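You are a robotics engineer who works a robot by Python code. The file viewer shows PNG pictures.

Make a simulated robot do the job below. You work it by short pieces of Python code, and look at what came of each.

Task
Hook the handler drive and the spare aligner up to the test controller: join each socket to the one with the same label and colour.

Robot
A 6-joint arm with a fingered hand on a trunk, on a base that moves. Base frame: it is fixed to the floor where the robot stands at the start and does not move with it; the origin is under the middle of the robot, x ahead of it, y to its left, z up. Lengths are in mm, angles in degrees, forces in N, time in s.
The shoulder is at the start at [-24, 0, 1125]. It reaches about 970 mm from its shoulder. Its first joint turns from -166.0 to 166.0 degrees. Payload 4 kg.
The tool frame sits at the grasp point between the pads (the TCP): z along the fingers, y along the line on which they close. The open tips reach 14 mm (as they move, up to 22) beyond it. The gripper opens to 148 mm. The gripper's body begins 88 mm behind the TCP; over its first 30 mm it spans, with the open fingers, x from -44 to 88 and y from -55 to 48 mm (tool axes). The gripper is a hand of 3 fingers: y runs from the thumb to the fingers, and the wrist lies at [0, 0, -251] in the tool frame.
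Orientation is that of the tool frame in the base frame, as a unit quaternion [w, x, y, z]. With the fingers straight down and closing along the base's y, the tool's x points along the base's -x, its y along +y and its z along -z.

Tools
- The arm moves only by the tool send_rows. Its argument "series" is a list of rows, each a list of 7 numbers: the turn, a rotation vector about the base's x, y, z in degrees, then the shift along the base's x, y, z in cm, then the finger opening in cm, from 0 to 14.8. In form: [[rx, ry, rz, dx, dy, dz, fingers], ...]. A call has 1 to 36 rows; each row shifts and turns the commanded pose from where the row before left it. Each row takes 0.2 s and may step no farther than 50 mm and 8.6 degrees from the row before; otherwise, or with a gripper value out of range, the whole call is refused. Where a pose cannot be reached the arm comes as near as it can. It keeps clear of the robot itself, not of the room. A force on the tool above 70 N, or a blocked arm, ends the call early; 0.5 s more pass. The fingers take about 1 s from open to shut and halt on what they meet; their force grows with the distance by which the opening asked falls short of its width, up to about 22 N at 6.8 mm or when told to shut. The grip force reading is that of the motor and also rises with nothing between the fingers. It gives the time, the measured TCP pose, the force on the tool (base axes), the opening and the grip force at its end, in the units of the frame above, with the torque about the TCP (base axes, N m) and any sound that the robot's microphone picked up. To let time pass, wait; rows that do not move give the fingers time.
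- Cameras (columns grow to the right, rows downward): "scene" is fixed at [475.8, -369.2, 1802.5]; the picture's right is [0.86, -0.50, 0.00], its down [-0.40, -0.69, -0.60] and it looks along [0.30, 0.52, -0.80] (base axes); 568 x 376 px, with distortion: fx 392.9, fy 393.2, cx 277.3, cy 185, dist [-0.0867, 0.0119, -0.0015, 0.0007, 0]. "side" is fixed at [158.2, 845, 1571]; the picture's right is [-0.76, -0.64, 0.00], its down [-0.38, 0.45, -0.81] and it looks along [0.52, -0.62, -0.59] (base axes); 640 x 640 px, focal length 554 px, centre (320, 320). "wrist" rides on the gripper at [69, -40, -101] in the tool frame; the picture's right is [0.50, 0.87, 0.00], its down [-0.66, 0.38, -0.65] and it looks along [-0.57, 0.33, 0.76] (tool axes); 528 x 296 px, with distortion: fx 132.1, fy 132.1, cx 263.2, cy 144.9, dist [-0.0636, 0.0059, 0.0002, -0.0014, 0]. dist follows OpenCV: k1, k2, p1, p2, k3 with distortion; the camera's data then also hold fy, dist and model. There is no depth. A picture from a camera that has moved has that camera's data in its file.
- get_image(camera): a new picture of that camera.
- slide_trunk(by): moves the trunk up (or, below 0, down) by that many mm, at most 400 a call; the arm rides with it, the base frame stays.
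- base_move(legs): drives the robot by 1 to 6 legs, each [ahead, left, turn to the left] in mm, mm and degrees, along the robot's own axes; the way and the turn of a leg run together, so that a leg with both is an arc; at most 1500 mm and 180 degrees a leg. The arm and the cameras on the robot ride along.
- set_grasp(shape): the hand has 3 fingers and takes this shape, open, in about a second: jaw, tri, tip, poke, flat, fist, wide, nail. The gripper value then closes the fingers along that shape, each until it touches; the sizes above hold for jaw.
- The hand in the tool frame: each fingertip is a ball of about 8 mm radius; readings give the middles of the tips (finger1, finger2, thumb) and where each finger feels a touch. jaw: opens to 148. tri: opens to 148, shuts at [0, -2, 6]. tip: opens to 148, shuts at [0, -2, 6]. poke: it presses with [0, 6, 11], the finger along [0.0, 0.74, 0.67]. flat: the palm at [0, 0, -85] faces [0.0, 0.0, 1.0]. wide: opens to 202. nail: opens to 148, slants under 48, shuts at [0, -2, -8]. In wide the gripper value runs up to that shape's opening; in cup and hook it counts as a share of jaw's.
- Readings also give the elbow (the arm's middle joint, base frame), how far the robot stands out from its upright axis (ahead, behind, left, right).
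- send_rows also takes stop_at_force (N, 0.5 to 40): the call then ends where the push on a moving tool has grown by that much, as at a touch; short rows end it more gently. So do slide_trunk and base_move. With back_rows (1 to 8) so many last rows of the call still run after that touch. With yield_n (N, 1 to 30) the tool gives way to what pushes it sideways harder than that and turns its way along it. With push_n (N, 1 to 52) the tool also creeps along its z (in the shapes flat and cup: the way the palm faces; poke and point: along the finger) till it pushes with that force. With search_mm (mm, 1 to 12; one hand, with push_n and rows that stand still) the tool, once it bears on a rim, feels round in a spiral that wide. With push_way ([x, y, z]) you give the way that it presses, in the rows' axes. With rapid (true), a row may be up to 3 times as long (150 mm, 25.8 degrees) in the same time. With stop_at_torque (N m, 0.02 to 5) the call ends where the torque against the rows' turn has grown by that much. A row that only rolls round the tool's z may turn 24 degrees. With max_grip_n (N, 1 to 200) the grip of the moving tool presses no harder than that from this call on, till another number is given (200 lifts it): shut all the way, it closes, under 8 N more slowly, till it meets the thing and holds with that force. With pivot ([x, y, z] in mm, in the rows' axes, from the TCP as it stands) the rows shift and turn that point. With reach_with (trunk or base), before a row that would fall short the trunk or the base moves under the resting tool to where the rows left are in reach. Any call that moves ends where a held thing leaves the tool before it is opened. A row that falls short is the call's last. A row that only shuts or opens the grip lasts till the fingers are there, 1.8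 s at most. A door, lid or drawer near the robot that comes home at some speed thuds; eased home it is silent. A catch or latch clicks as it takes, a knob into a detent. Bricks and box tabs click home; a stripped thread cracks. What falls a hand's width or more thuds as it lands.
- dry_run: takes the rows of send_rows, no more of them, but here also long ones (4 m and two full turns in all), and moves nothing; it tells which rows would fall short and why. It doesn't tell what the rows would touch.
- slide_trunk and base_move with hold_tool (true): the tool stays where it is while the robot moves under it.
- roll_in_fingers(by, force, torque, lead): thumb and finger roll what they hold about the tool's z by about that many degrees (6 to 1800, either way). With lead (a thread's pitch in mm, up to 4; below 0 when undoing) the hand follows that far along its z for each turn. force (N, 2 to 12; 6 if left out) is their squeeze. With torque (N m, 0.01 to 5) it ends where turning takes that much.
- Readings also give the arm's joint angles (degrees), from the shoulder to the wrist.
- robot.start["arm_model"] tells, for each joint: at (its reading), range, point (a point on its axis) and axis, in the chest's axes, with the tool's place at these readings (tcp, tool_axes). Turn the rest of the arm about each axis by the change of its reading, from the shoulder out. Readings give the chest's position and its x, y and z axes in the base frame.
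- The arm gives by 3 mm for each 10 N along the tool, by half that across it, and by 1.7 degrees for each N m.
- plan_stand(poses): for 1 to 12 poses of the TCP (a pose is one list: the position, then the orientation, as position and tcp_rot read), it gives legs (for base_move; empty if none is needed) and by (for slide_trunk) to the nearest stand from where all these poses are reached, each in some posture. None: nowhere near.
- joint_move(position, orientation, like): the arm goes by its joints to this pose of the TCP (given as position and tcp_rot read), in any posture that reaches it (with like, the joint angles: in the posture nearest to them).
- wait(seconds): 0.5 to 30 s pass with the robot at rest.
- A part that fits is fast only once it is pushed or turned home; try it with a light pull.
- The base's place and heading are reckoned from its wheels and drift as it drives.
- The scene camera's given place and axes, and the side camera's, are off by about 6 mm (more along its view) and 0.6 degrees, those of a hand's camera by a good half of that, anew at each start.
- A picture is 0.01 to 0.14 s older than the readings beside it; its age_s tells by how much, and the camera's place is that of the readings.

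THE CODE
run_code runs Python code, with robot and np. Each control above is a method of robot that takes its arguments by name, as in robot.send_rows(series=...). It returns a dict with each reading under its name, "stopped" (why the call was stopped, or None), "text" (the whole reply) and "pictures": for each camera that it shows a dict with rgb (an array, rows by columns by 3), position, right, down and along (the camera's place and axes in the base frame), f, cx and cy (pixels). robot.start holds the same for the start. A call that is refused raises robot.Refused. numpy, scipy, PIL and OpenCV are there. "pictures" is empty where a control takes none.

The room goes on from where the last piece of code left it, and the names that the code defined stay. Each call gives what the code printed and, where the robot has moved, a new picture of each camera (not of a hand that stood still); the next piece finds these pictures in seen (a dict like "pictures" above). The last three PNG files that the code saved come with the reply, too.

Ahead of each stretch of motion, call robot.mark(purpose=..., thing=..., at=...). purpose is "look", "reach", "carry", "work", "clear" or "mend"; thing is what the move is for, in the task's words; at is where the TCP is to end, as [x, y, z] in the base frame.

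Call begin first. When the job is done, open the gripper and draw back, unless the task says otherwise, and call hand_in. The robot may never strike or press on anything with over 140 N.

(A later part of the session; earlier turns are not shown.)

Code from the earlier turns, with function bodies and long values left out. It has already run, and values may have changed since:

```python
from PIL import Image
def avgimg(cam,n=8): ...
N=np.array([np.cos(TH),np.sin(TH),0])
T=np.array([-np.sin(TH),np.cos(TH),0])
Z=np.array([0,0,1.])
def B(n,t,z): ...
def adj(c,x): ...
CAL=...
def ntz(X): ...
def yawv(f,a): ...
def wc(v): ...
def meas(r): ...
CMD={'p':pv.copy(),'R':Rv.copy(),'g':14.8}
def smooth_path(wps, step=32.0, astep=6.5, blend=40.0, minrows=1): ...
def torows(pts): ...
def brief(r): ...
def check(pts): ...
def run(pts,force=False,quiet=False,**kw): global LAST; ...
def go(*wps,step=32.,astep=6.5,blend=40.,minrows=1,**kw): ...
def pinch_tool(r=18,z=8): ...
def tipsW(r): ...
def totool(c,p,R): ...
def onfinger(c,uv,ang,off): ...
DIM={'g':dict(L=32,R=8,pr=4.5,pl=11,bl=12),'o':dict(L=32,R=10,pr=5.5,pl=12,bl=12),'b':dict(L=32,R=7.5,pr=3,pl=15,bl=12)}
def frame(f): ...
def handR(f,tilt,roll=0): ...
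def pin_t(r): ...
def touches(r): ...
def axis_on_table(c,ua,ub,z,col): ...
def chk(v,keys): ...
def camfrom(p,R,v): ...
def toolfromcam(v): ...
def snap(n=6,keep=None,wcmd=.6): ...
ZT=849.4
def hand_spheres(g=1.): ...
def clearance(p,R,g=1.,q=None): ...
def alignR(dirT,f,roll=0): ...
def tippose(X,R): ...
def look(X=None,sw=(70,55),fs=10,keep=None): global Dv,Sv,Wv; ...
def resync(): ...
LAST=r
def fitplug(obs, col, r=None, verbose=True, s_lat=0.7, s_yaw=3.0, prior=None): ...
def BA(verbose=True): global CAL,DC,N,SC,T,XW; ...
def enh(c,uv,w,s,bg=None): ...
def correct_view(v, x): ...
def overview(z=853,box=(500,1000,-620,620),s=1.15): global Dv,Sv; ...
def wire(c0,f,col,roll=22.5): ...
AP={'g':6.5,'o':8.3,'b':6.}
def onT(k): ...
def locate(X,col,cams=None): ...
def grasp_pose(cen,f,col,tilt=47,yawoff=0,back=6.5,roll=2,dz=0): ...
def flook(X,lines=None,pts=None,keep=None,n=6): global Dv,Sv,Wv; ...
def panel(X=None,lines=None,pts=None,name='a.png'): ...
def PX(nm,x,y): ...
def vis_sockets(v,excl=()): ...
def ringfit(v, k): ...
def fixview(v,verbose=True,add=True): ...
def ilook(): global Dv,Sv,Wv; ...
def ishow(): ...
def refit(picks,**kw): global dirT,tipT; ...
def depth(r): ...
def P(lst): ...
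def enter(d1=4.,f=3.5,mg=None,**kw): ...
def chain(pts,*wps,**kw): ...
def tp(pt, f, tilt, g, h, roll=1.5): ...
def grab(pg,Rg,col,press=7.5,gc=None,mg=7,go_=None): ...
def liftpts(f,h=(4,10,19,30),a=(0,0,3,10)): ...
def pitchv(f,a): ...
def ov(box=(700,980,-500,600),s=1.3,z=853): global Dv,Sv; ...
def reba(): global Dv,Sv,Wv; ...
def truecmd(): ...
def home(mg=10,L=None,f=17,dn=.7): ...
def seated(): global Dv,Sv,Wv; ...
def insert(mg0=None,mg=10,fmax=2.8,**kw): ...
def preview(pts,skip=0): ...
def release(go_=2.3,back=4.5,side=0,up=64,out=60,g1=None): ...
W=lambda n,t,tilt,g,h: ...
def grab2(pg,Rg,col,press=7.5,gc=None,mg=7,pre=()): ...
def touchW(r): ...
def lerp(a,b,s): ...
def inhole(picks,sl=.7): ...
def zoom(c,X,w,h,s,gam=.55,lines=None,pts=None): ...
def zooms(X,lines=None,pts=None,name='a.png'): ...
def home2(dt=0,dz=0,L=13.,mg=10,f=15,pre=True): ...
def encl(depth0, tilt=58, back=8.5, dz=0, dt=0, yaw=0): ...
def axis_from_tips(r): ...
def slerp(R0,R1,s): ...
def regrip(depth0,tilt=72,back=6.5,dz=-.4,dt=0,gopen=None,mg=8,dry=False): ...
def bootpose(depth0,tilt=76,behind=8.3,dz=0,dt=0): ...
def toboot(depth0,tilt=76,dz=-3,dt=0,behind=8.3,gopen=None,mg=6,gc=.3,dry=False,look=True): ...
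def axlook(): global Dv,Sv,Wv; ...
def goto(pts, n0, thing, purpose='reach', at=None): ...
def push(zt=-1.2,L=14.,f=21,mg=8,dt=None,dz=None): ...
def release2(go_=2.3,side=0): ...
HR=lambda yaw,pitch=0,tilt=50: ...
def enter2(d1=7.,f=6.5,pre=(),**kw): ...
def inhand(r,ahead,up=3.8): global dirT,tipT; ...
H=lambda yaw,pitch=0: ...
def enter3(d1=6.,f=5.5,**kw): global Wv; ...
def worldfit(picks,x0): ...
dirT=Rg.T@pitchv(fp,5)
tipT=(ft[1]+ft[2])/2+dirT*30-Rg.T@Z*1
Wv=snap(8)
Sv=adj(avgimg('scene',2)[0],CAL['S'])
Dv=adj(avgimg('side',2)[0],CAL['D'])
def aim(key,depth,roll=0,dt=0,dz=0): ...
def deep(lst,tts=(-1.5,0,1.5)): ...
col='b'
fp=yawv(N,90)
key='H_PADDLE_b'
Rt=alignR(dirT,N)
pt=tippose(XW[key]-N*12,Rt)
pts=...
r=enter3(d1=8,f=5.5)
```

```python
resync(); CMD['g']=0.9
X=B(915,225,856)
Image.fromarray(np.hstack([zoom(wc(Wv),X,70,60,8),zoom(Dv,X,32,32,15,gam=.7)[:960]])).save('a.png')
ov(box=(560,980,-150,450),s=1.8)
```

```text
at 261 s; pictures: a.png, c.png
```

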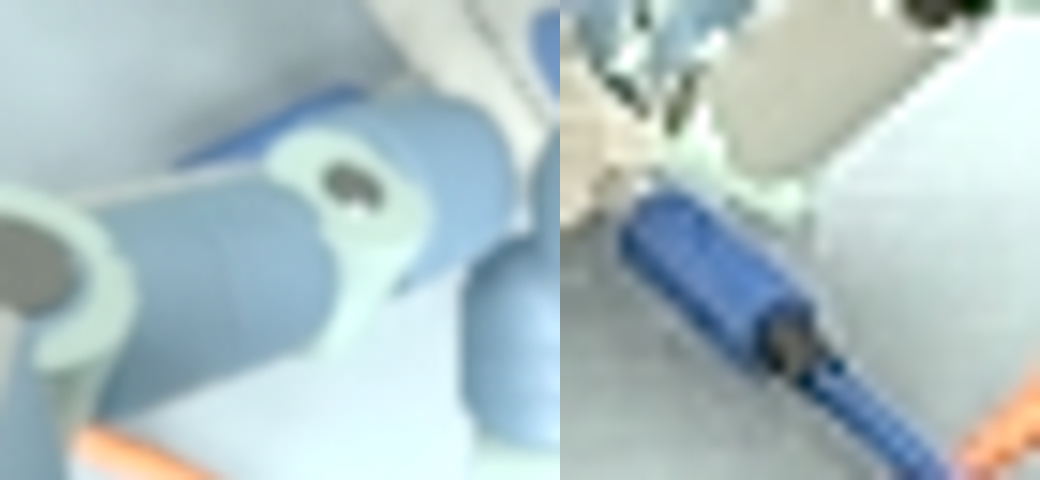

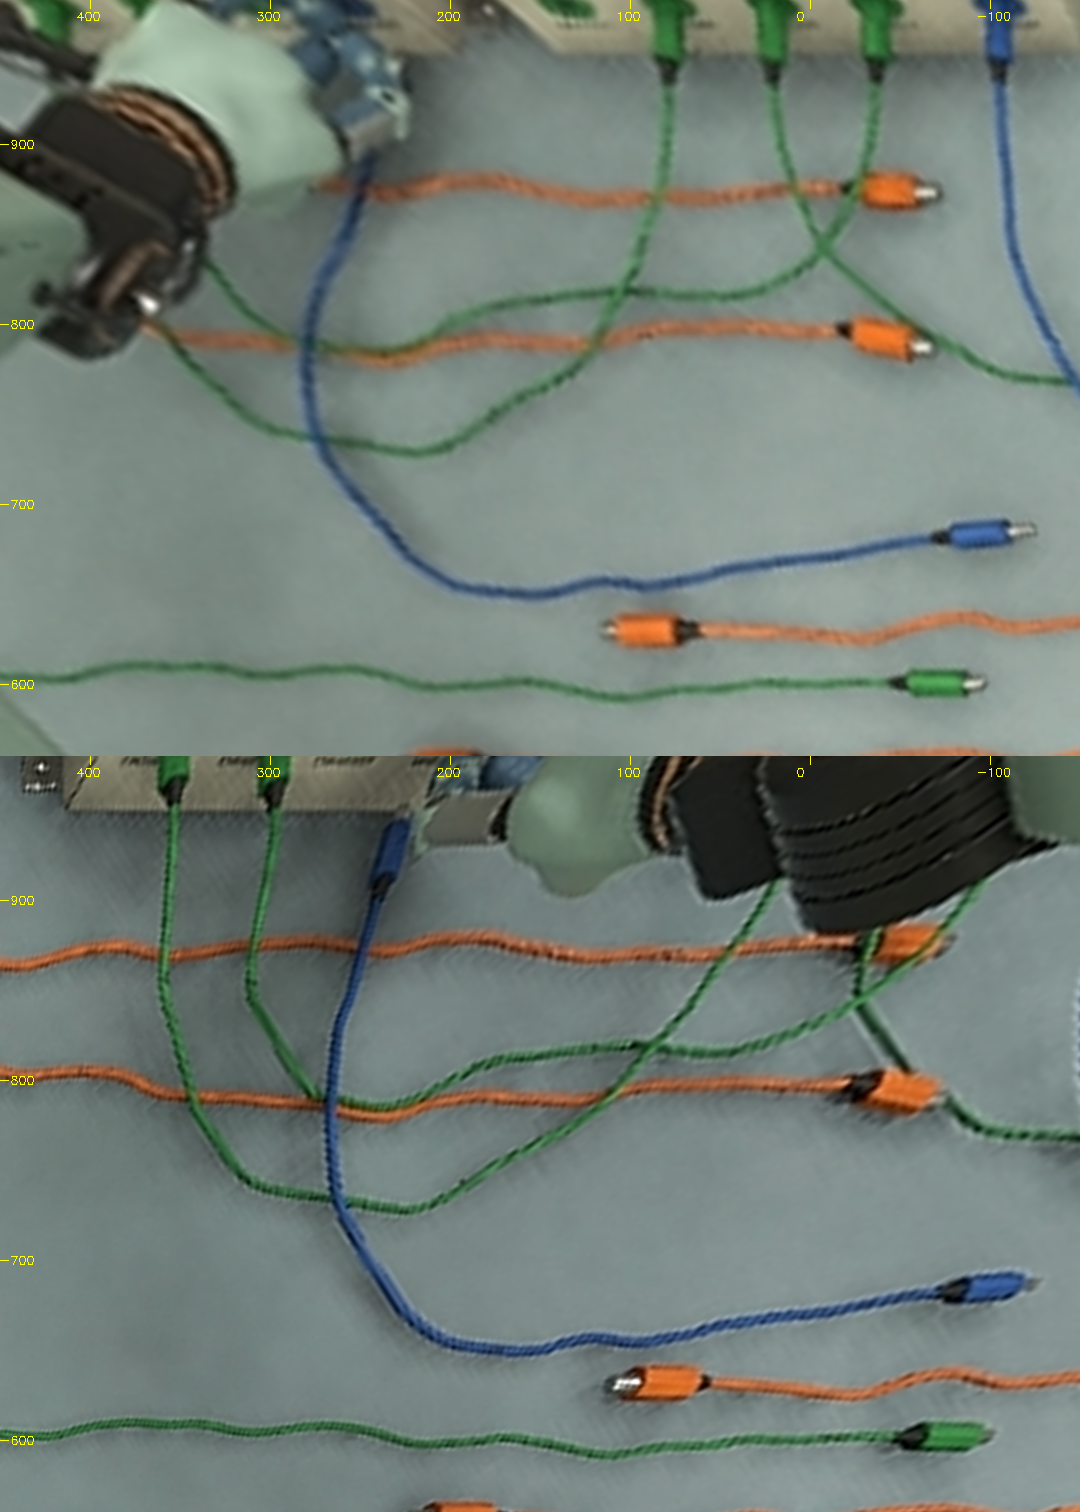

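```python
cen=B(926,234,ZT+AP['b']); fp=yawv(N,-15)
panel(cen,lines=wire(cen,fp,col))
for tl in (50,54,58):
    pg,Rg=grasp_pose(cen,fp,col,tilt=tl,back=6,roll=1); print(tl,clearance(pg,Rg,2.3),clearance(pg+Z*17,Rg,2.3))
```

```text
50 ((4.8, 'H', 5), (-0.1, 9)) ((4.8, 'H', 5), (16.9, 9))
54 ((6.1, 'H', 5), (0.1, 9)) ((6.1, 'H', 5), (17.1, 9))
58 ((7.4, 'H', 5), (0.2, 9)) ((7.4, 'H', 5), (17.2, 9))
at 261 s; pictures: a.png
```

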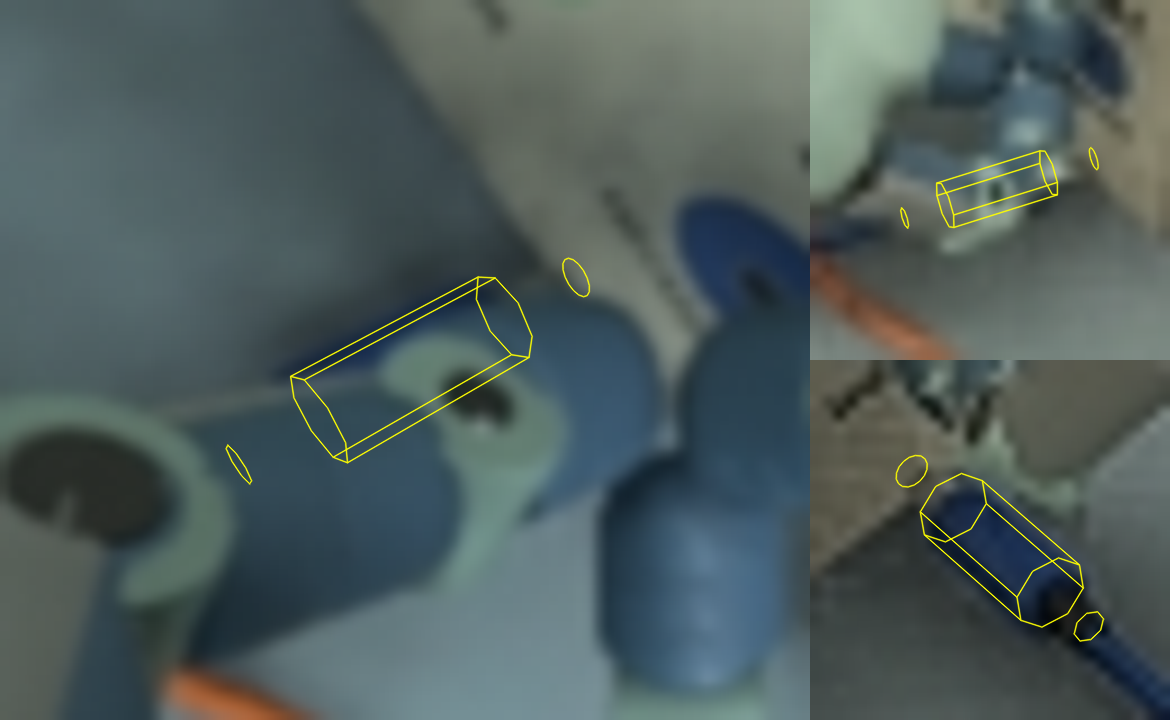

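```python
cen=B(925,235,ZT+AP['b'])
pg,Rg=grasp_pose(cen,fp,col,tilt=53,back=6,roll=1)
pts=smooth_path([(CMD['p']-N*8-Z*3,slerp(CMD['R'],Rg,.4),1.8),(pg+Z*16,Rg,2.3)],step=20,astep=5,blend=15)
preview(pts)
r=goto(pts,0,'blue lead, left plug','mend',at=pg)
flook(cen,lines=wire(cen,fp,col))
```

```text
rows 6 ok True dq 4 qmin [-40.  38. 101.  57. -42.  21.] qmax [-33.  46. 106.  69. -26.  26.] box (4.3, 'H', 6) end ((6.7, 'H', 5), (16.0, 9)) table (16.0, 9)
t 262.7 ntz [918.58 238.25 888.6 ] err [-0.08  1.72  1.9 ] [-0.01  0.03  0.23] F [-0.36 -0.46  0.7 ] M [-0.02, 0.02, 0.0] gap 23.6 0.0 q [-39.7, 45.8, 0.0, 100.8, 69.7, -41.9, 25.7] 
  tips [[16.7, 10.0, 5.5], [-16.9, 9.9, 5.6], [0.4, -18.5, 5.2]] ["joints allow a turn about the tool's z of: [140.0, -190.0]"] stopped: None
at 263 s; pictures: scene, wrist, side, a.png
```

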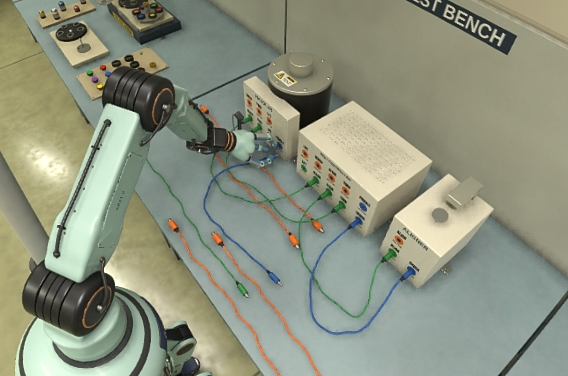

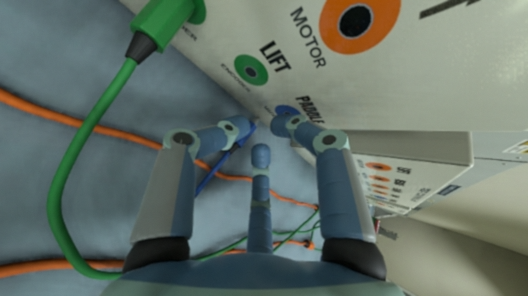

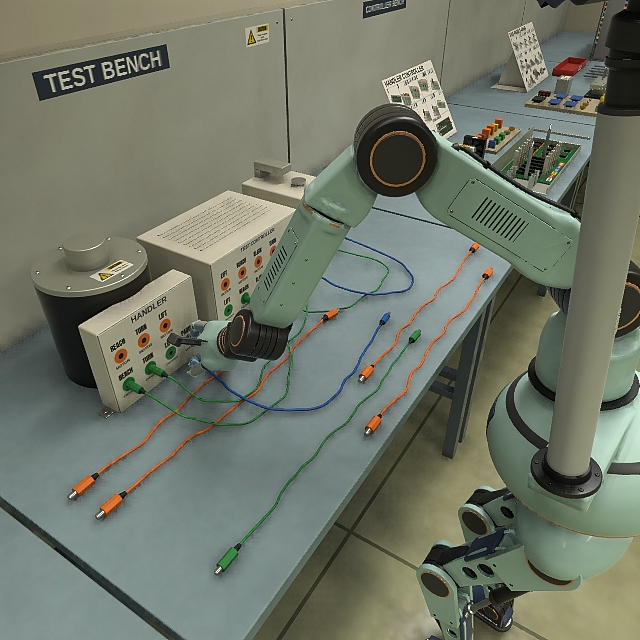

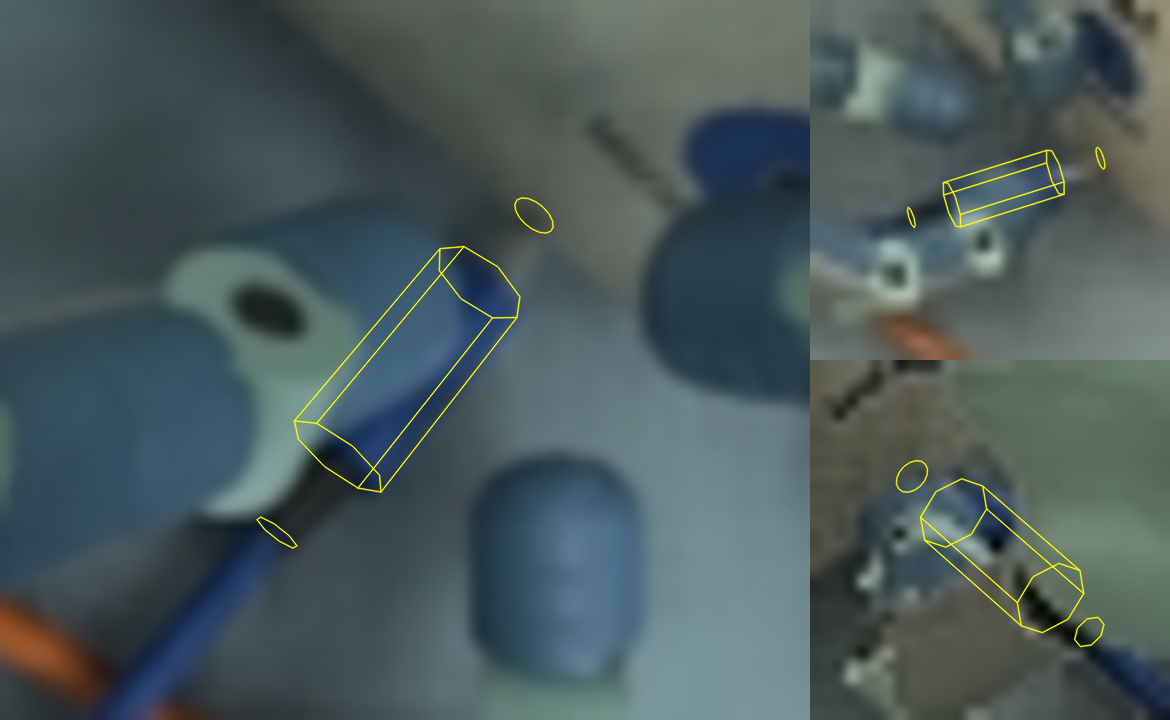

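```python
cen=B(924.3,234.6,ZT+AP['b'])
pg,Rg=grasp_pose(cen-T*0.8,fp,col,tilt=53,back=5.5,roll=0.5)
robot.mark(purpose='mend',thing='blue lead, left plug',at=list(map(float,pg)))
r=grab(pg,Rg,col,press=9); print(touchW(r))
flook(cen,lines=wire(cen,fp,col))
```

```text
t 264.5 ntz [917.55 238.08 867.2 ] err [-0.92  2.8   5.5 ] [0.16 0.06 0.32] F [-0.83  2.83  9.5 ] M [0.08, -0.07, -0.02] gap 16.6 6.9 q [-39.5, 48.7, 0.0, 99.5, 67.8, -42.4, 27.8] 
  tips [[6.1, 2.8, 1.8], [-10.6, 8.9, 5.0], [-0.2, -12.3, 3.8]] ['touch: [[4.4, -0.7, 9.9], [-8.0, 4.1, 5.2], [-4.3, -12.6, 10.0]]', "joints allow a turn about the tool's z of: [140.0, -200.0]"] stopped: None
tips [922.98 237.26 871.45 915.37 225.29 860.26 919.49 248.57 859.99] pinch dist 23.6
[[927.9, 238.3, 864.0], [916.8, 230.6, 860.1], [921.7, 246.2, 853.3]]
at 265 s; pictures: scene, wrist, side, a.png
```

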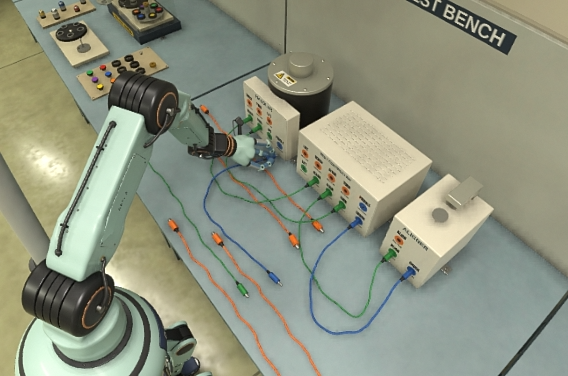

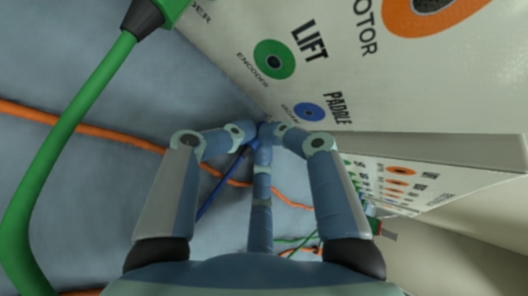

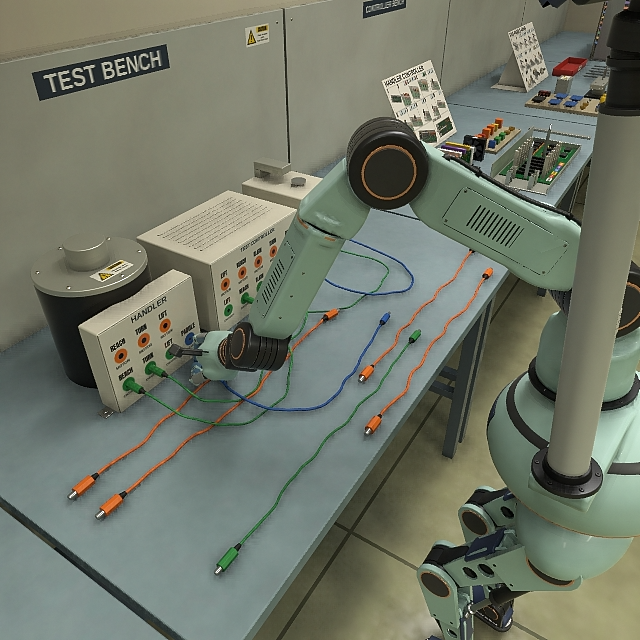

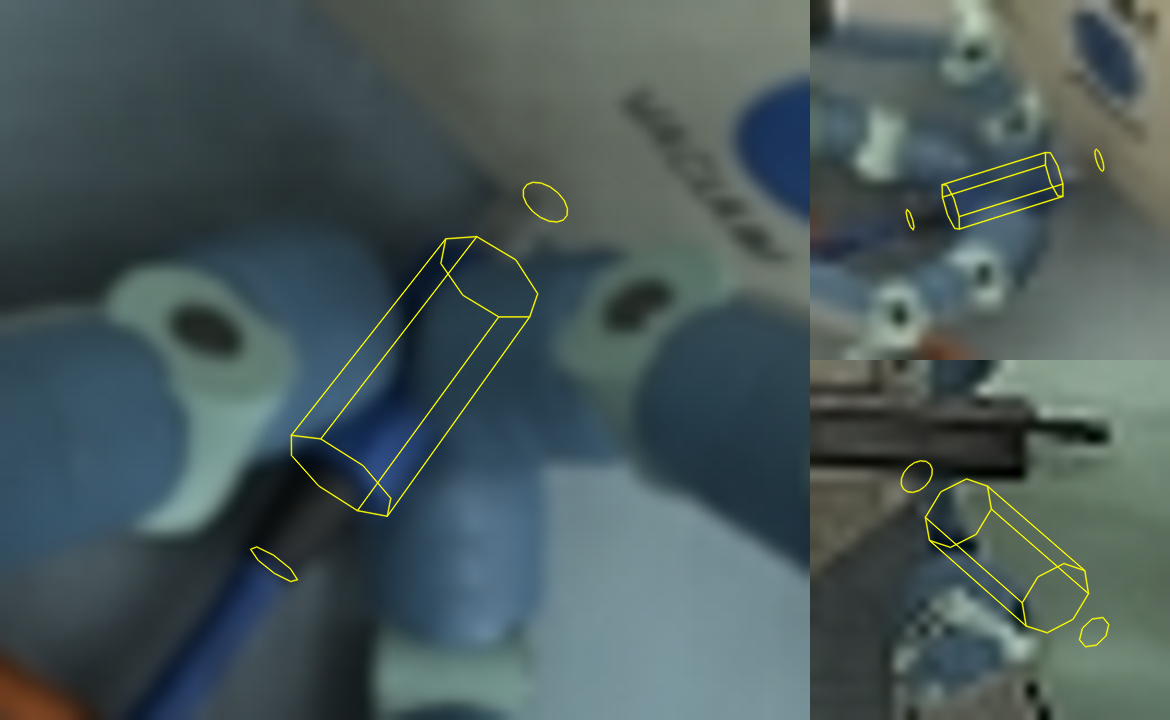

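```python
inhand(r,34.5,up=3.5)
Rt=alignR(dirT,N); pt=tippose(XW[key]-N*9,Rt)
pts=liftpts(fp,h=(4,10,18),a=(0,-1,-4))
pts=chain(pts,(pt-N*3-Z*8,Rt,CMD['g']),(pt,Rt,CMD['g']),step=16,astep=5,blend=12)
preview(pts)
r=goto(pts,0,'blue lead to handler PADDLE','carry'); ilook()
```

```text
rows 9 ok True dq 7 qmin [-40.  40. 100.  44. -43.  27.] qmax [-35.  49. 111.  69. -36.  36.] box (11.0, 'H', 5) end ((20.4, 'H', 5), (40.1, 9)) table (-2.0, 9)
t 266.8 ntz [907.51 227.81 907.8 ] err [-1.11  0.08  0.08] [-0.15 -0.08  0.05] F [ 0.19 -0.13 -0.9 ] M [0.01, 0.01, -0.01] gap 14.3 2.5 q [-35.1, 39.4, 0.0, 110.8, 44.8, -36.3, 34.9] 
  tips [[8.7, 4.5, 4.6], [-13.3, 7.2, 5.5], [0.2, -14.3, 4.8]] ['touch: [-, [-10.1, 2.5, 5.8], [-4.3, -9.7, 5.9]]', "joints allow a turn about the tool's z of: [130.0, -200.0]"] stopped: None
H_LIFT_o [0.2  1.97] 13.3 32; H_LIFT_g [0.2  2.45] 13.2 48; H_PADDLE_b [0.92 2.49] 13.3 32; C_LIFT_o [2.02 0.42] 15.0 23; 
 true-cmd [-1.38 -0.6  -0.61] rot [-0.06  0.05 -0.03] rms 1.3
tip-socket [-10.37  -0.63  -0.58] dir [1. 0. 0.]
at 267 s; pictures: scene, wrist, side, a.png, b.png
```

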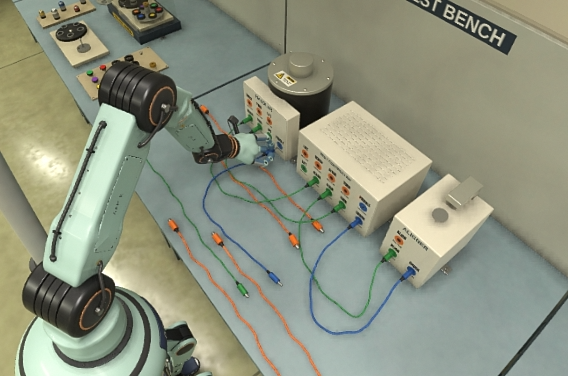

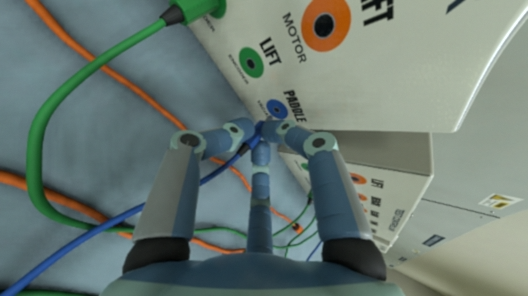

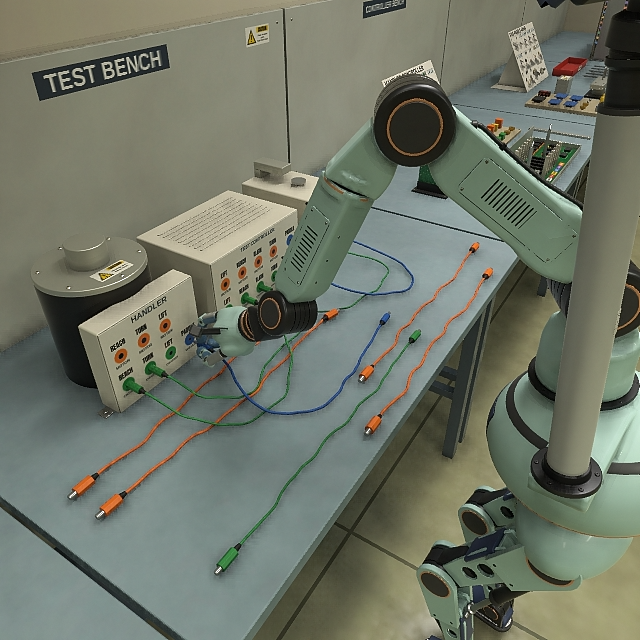

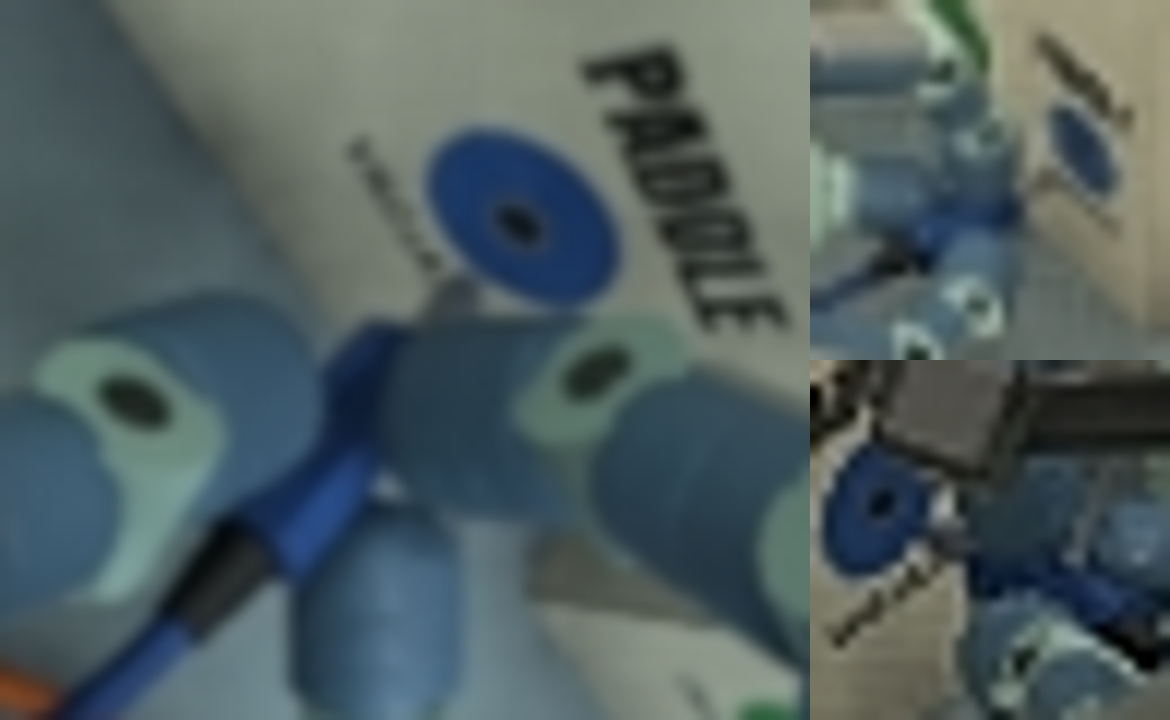

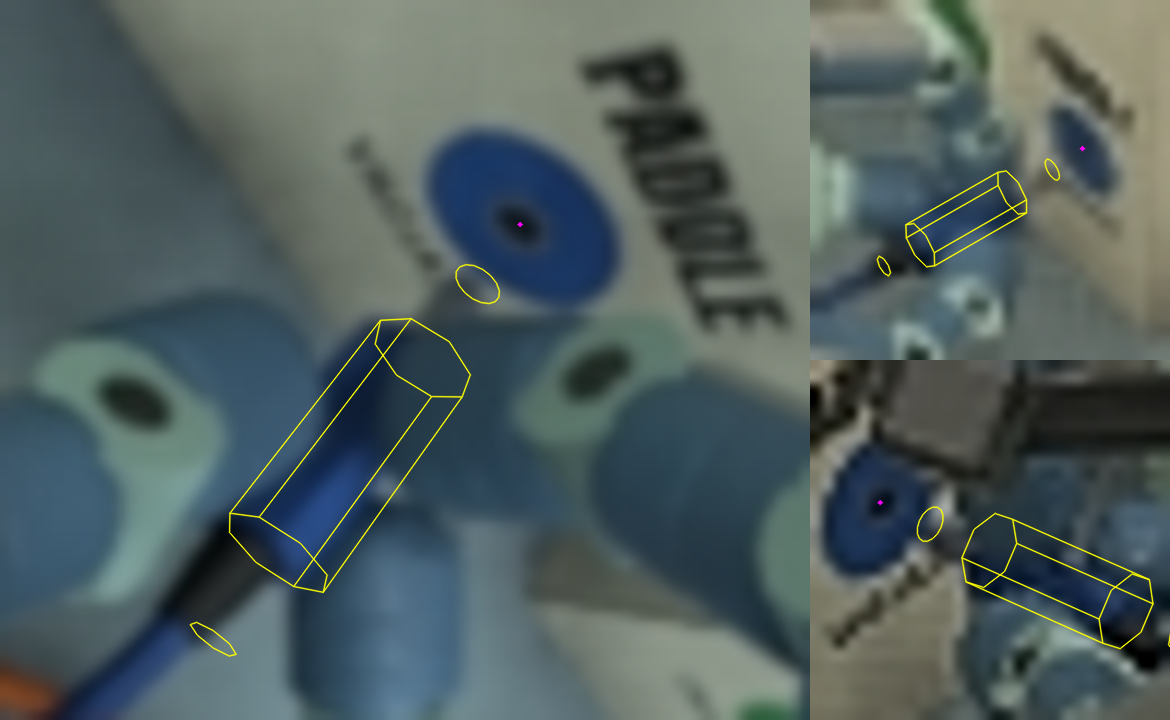

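```python
refit(P([('W',54,180,630,.3),('W',42.5,262,548,.4),('W',0,460,292,.3),('S',54,872,275,.5),('S',42.5,920,250,.6),('S',0,1046,183,.6),('D',0,938,536,.7)]))
print(LAST['text'])
```

```text
tip [ 7.83  6.52 34.85] tilt 53.1 yaw 2.5 pinch behind tip 34.3 lat -0.1 up 3.9 res [ 1.6  0.1 -2.9 -0.1  0.4  0.2  0.8 -1.  -0.8 -0.1  0.6 -0.7 -0.1 -0.1 -0.1  1.   0.2] 
 world tip [941.13 225.37 894.2 ] dir [ 1.   -0.04 -0.  ]
tip-socket [-11.18  -1.11  -2.96]
time: 266.8
position: [869.7, 345.1, 907.8]
tcp_rot: [0.088, 0.847, 0.289, 0.438]
contact_force: [0.2, -0.1, -0.9]
torque: [0.01, 0.01, -0.01]
finger_gap: 14.3
grasp_force: 2.5
shape: jaw
fingertips: [[8.7, 4.5, 4.6], [-13.3, 7.2, 5.5], [0.2, -14.3, 4.8]]
touch: [-, [-10.1, 2.5, 5.8], [-4.3, -9.7, 5.9]]
joint angles: [-35.1, 39.4, 0.0, 110.8, 44.8, -36.3, 34.9]
elbow: [544.1, 199.8, 1359.4]
joints allow a turn about the tool's z of: [130.0, -200.0]
trunk travel left (down, up): [-275.0, 42.0]
robot x, y, heading: [320.6, 43.7, 0.2]
stands out: [577.0, 278.0, 384.0, 260.0]
chest position: [263.3, 46.6, 1129.3]
chest axes: [[0.9912, 0.0054, -0.1322], [-0.0055, 1.0, 0.0], [0.1322, 0.0007, 0.9912]]
at 267 s; pictures: none, as the robot has not moved
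```

```python
truecmd(); g=CMD['g']
robot.mark(purpose='work',thing='plug into '+key,at=list(map(float,aim(key,13)[0])))
r=run([aim(key,-8,dz=-1)+(g,),aim(key,-5)+(g,),aim(key,-3)+(g,)]); ilook()
```

```text
t 267.6 ntz [916.29 226.35 912.6 ] err [ 0.91 -0.41  2.53] [0.11 0.45 0.15] F [ 0.44  0.24 -0.1 ] M [0.0, 0.02, -0.02] gap 14.3 3.1 q [-33.6, 38.9, 0.0, 110.1, 40.7, -33.6, 35.9] 
  tips [[8.7, 4.5, 4.6], [-13.3, 7.2, 5.5], [0.2, -14.3, 4.8]] ['touch: [-, [-9.6, 2.6, 6.3], [-4.4, -10.2, 5.4]]', "joints allow a turn about the tool's z of: [130.0, -210.0]"] stopped: None
H_LIFT_o [0.24 0.22] 13.5 35; H_LIFT_g [0.11 0.04] 13.4 48; H_PADDLE_b [0.32 0.25] 13.4 25; 
 true-cmd [ 0.4  -0.18  0.61] rot [ 0.01 -0.01  0.02] rms 0.38
tip-socket [-2.66 -0.13  0.46] dir [ 1.  0. -0.]
at 268 s; pictures: scene, wrist, side, a.png, b.png
```

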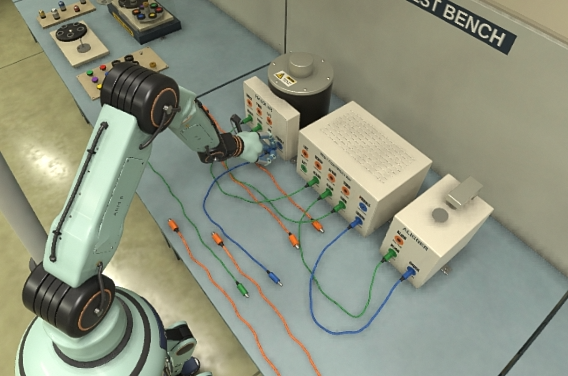

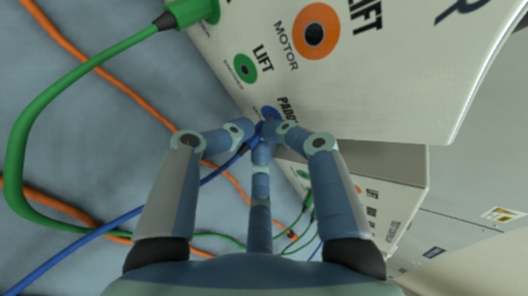

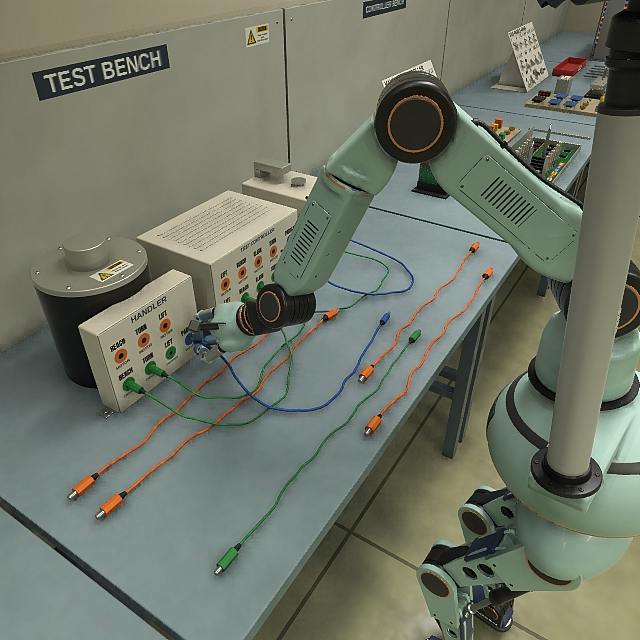

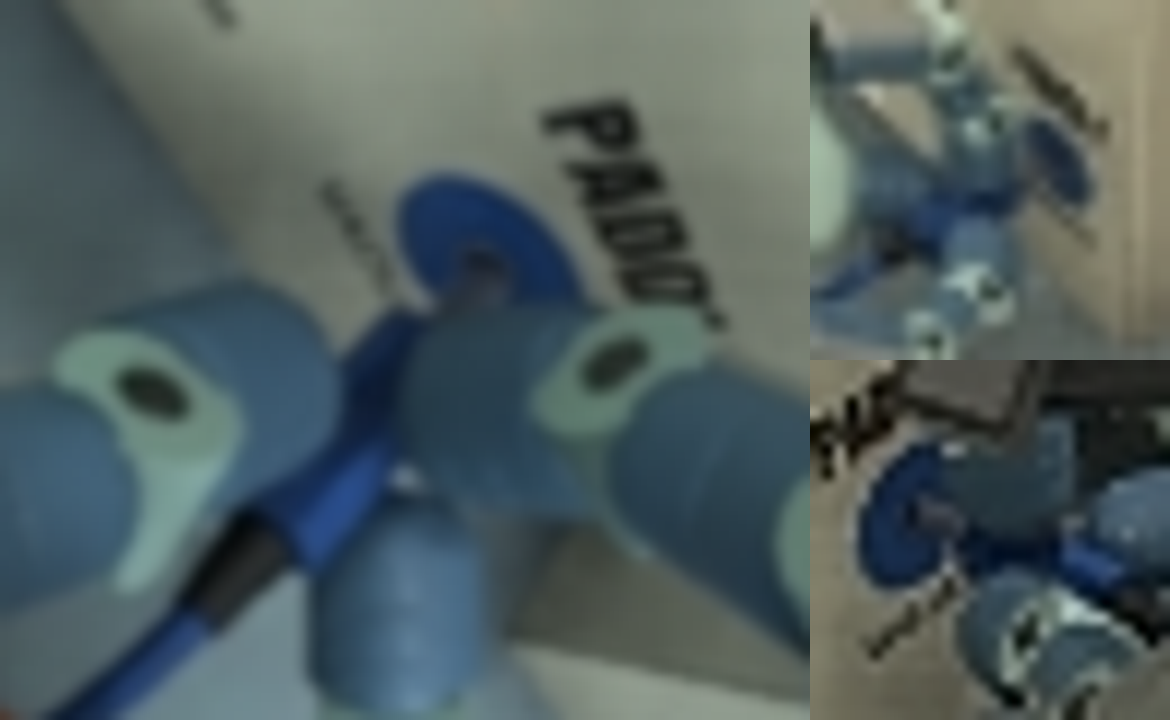

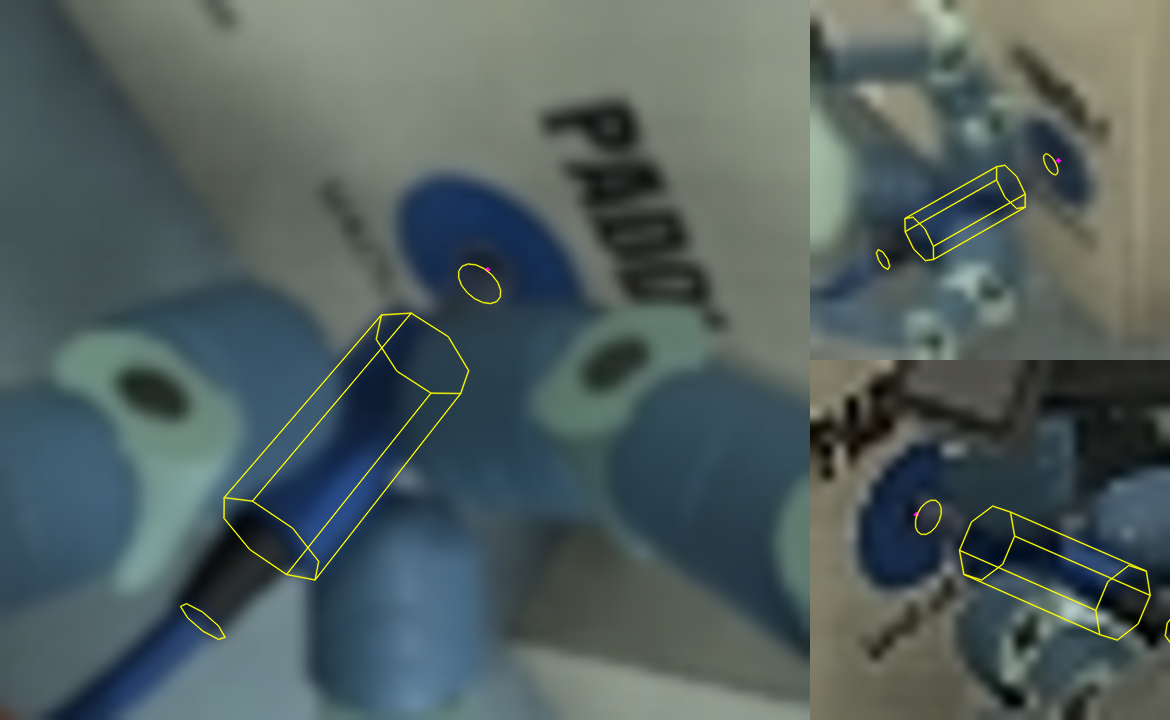

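```python
def pinzoom(lines=True,n=10):
    global Sv,Dv
    Sv=adj(avgimg('scene',n)[0],CAL['S']); Dv=adj(avgimg('side',n)[0],CAL['D'])
    X=XW[key]-N*5; d=DIM[col]; a=np.linspace(0,2*np.pi,25)
    ring=lambda c,r:np.array([c+r*(np.cos(x)*T+np.sin(x)*Z) for x in a])
    L=[ring(XW[key],d['pr']),ring(XW[key]-N*10,d['pr'])]
    rows=[np.hstack([zoom(c,X,w,w,s,gam=.6,lines=l) for c,w,s in((wc(Wv),20,20),(Sv,10,40),(Dv,16,25))]) for l in (None,L)]
    Image.fromarray(np.vstack(rows)).save('a.png')
pinzoom()
```

```text
at 268 s; pictures: a.png
```

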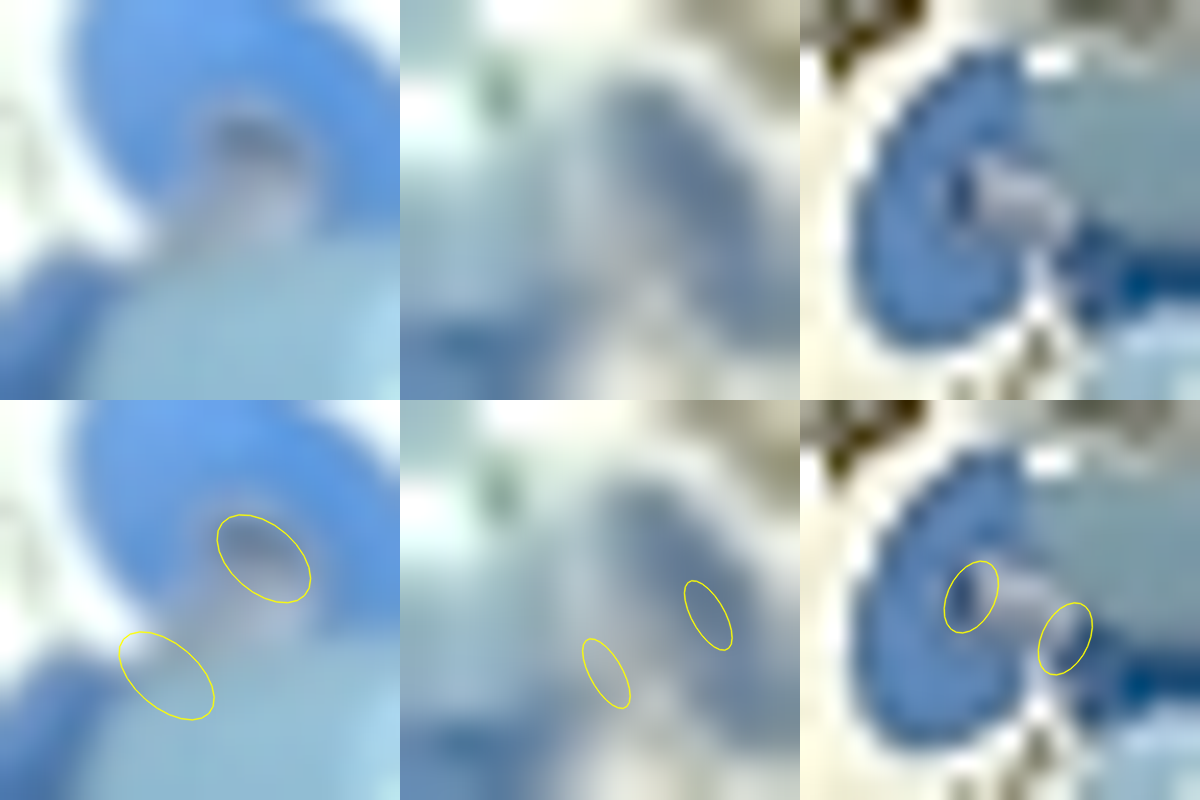

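```python
truecmd()
r=run([aim(key,d,dz=-.3)+(g,) for d in (-1.8,-.4,1,2.4,3.8,5.2,6.4,6.4)],stop_at_force=4)
axlook(); print('hand says',ntz(Wv['p']+Wv['R']@tipT-XW[key]))
```

```text
t 269.7 ntz [924.58 228.78 911.1 ] err [-0.19  2.02  1.33] [-0.13  0.05  0.09] F [-1.2   0.06  0.3 ] M [-0.01, 0.0, -0.01] gap 14.4 3.4 q [-33.3, 39.8, 0.0, 108.3, 41.3, -33.3, 34.7] 
  tips [[5.4, 3.3, 1.9], [-10.8, 6.5, 3.9], [-0.2, -12.5, 5.1]] ['touch: [-, [-9.9, 0.7, 6.9], [-4.0, -8.9, 5.4]]', "joints allow a turn about the tool's z of: [130.0, -200.0]"] stopped: None

 true-cmd [0.45 1.07 0.29] rot [0.01 0.01 0.  ] rms 0.2
hand says [ 6.86  1.08 -0.  ]
at 270 s; pictures: scene, wrist, side, a.png
```

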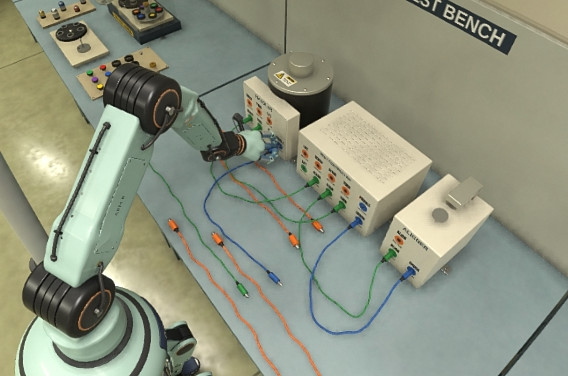

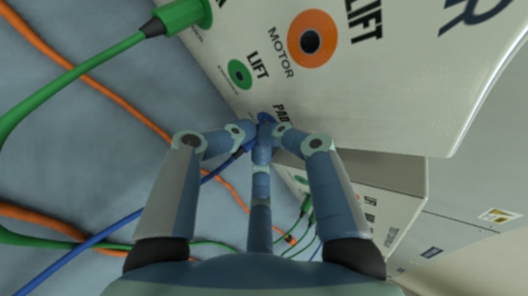

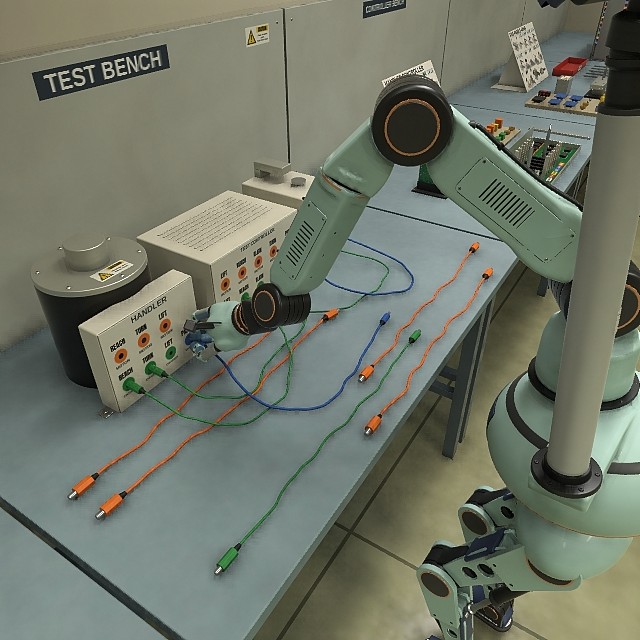

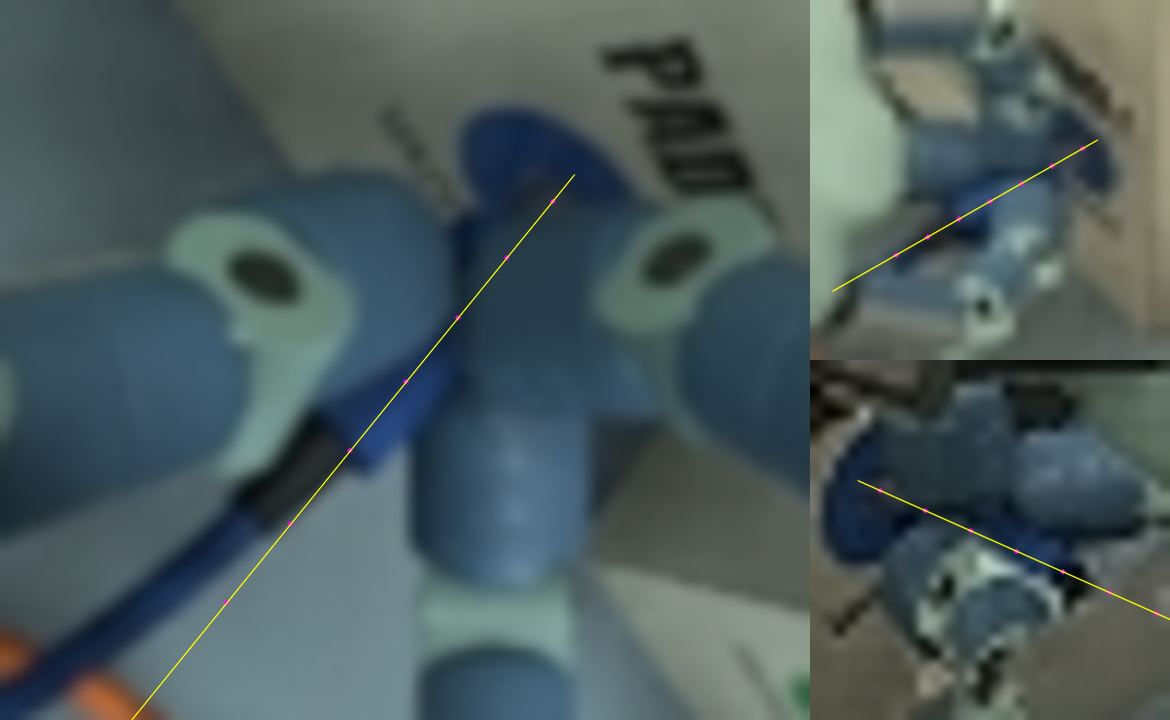

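```python
deep([('W',54,250,511,.3),('W',42.5,333,436,.4),('S',54,912,256,.6),('S',42.5,958,226,.7),('D',42.5,1060,573,1.)])
axis_from_tips(r); print(touchW(r))
```

```text
rear t -1.5 depth 3.9 rear z -8.8 [ 1.6  0.7 -1.6 -0.1  3.   1.   1.2  1.3  0.3  2.1]
rear t 0 depth 3.5 rear z -6.4 [ 1.2  0.7 -1.6 -0.4  2.2 -0.2  0.6  0.5  0.   1.8]
rear t 1.5 depth 3.0 rear z -4.0 [ 0.8  0.5 -1.6 -0.7  1.3 -1.5 -0.  -0.3 -0.3  1.5]
tips [[-21.8, 1.4, 16.8], [-27.1, -9.7, 5.7], [-27.3, 12.1, 4.7]] circumcentre t,z [1.2 5.9] radius 10.9
[[925.4, 223.2, 900.4], [923.9, 234.4, 901.5]]
at 270 s; pictures: none, as the robot has not moved
```

```python
r=toboot(3.0,dz=-6,dt=0.3,mg=5)
```

```text
shift [-24.1   -1.05 -16.73]
True 13.148338173911782 [-37.  52. 114.  31. -72.  52.] ((30.3, 'H', 5), (18.0, 11))
t 272.4 ntz [902.98 229.42 894.2 ] err [1.84 2.64 0.88] [-0.2   0.1   0.18] F [-0.85  0.42  1.  ] M [0.0, -0.02, 0.01] gap 11.9 5.3 q [-36.9, 51.9, 0.0, 113.8, 31.3, -71.1, 51.4] 
  tips [[8.0, 5.0, 4.4], [-10.0, 6.2, 3.2], [-0.3, -12.0, 4.4]] ['mean force: [0.07, 0.26, 0.25]', 'touch: [[4.0, 0.9, 7.9], [-6.8, -0.6, 4.7], [-3.5, -6.1, 5.2]]', "joints allow a turn about the tool's z of: [120.0, -220.0]"] stopped: None
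[[911.6, 230.7, 896.1], [906.0, 226.5, 887.1], [906.5, 232.9, 887.0]]

 true-cmd [0.01 0.85 0.05] rot [-0.03  0.06 -0.11] rms 1.17
tips [[-44.6, 0.9, 4.3], [-49.4, -9.2, -9.9], [-48.5, 11.4, -11.0]] circumcentre t,z [ 1.3 -6.7] radius 11.0
at 272 s; pictures: scene, wrist, side, a.png
```

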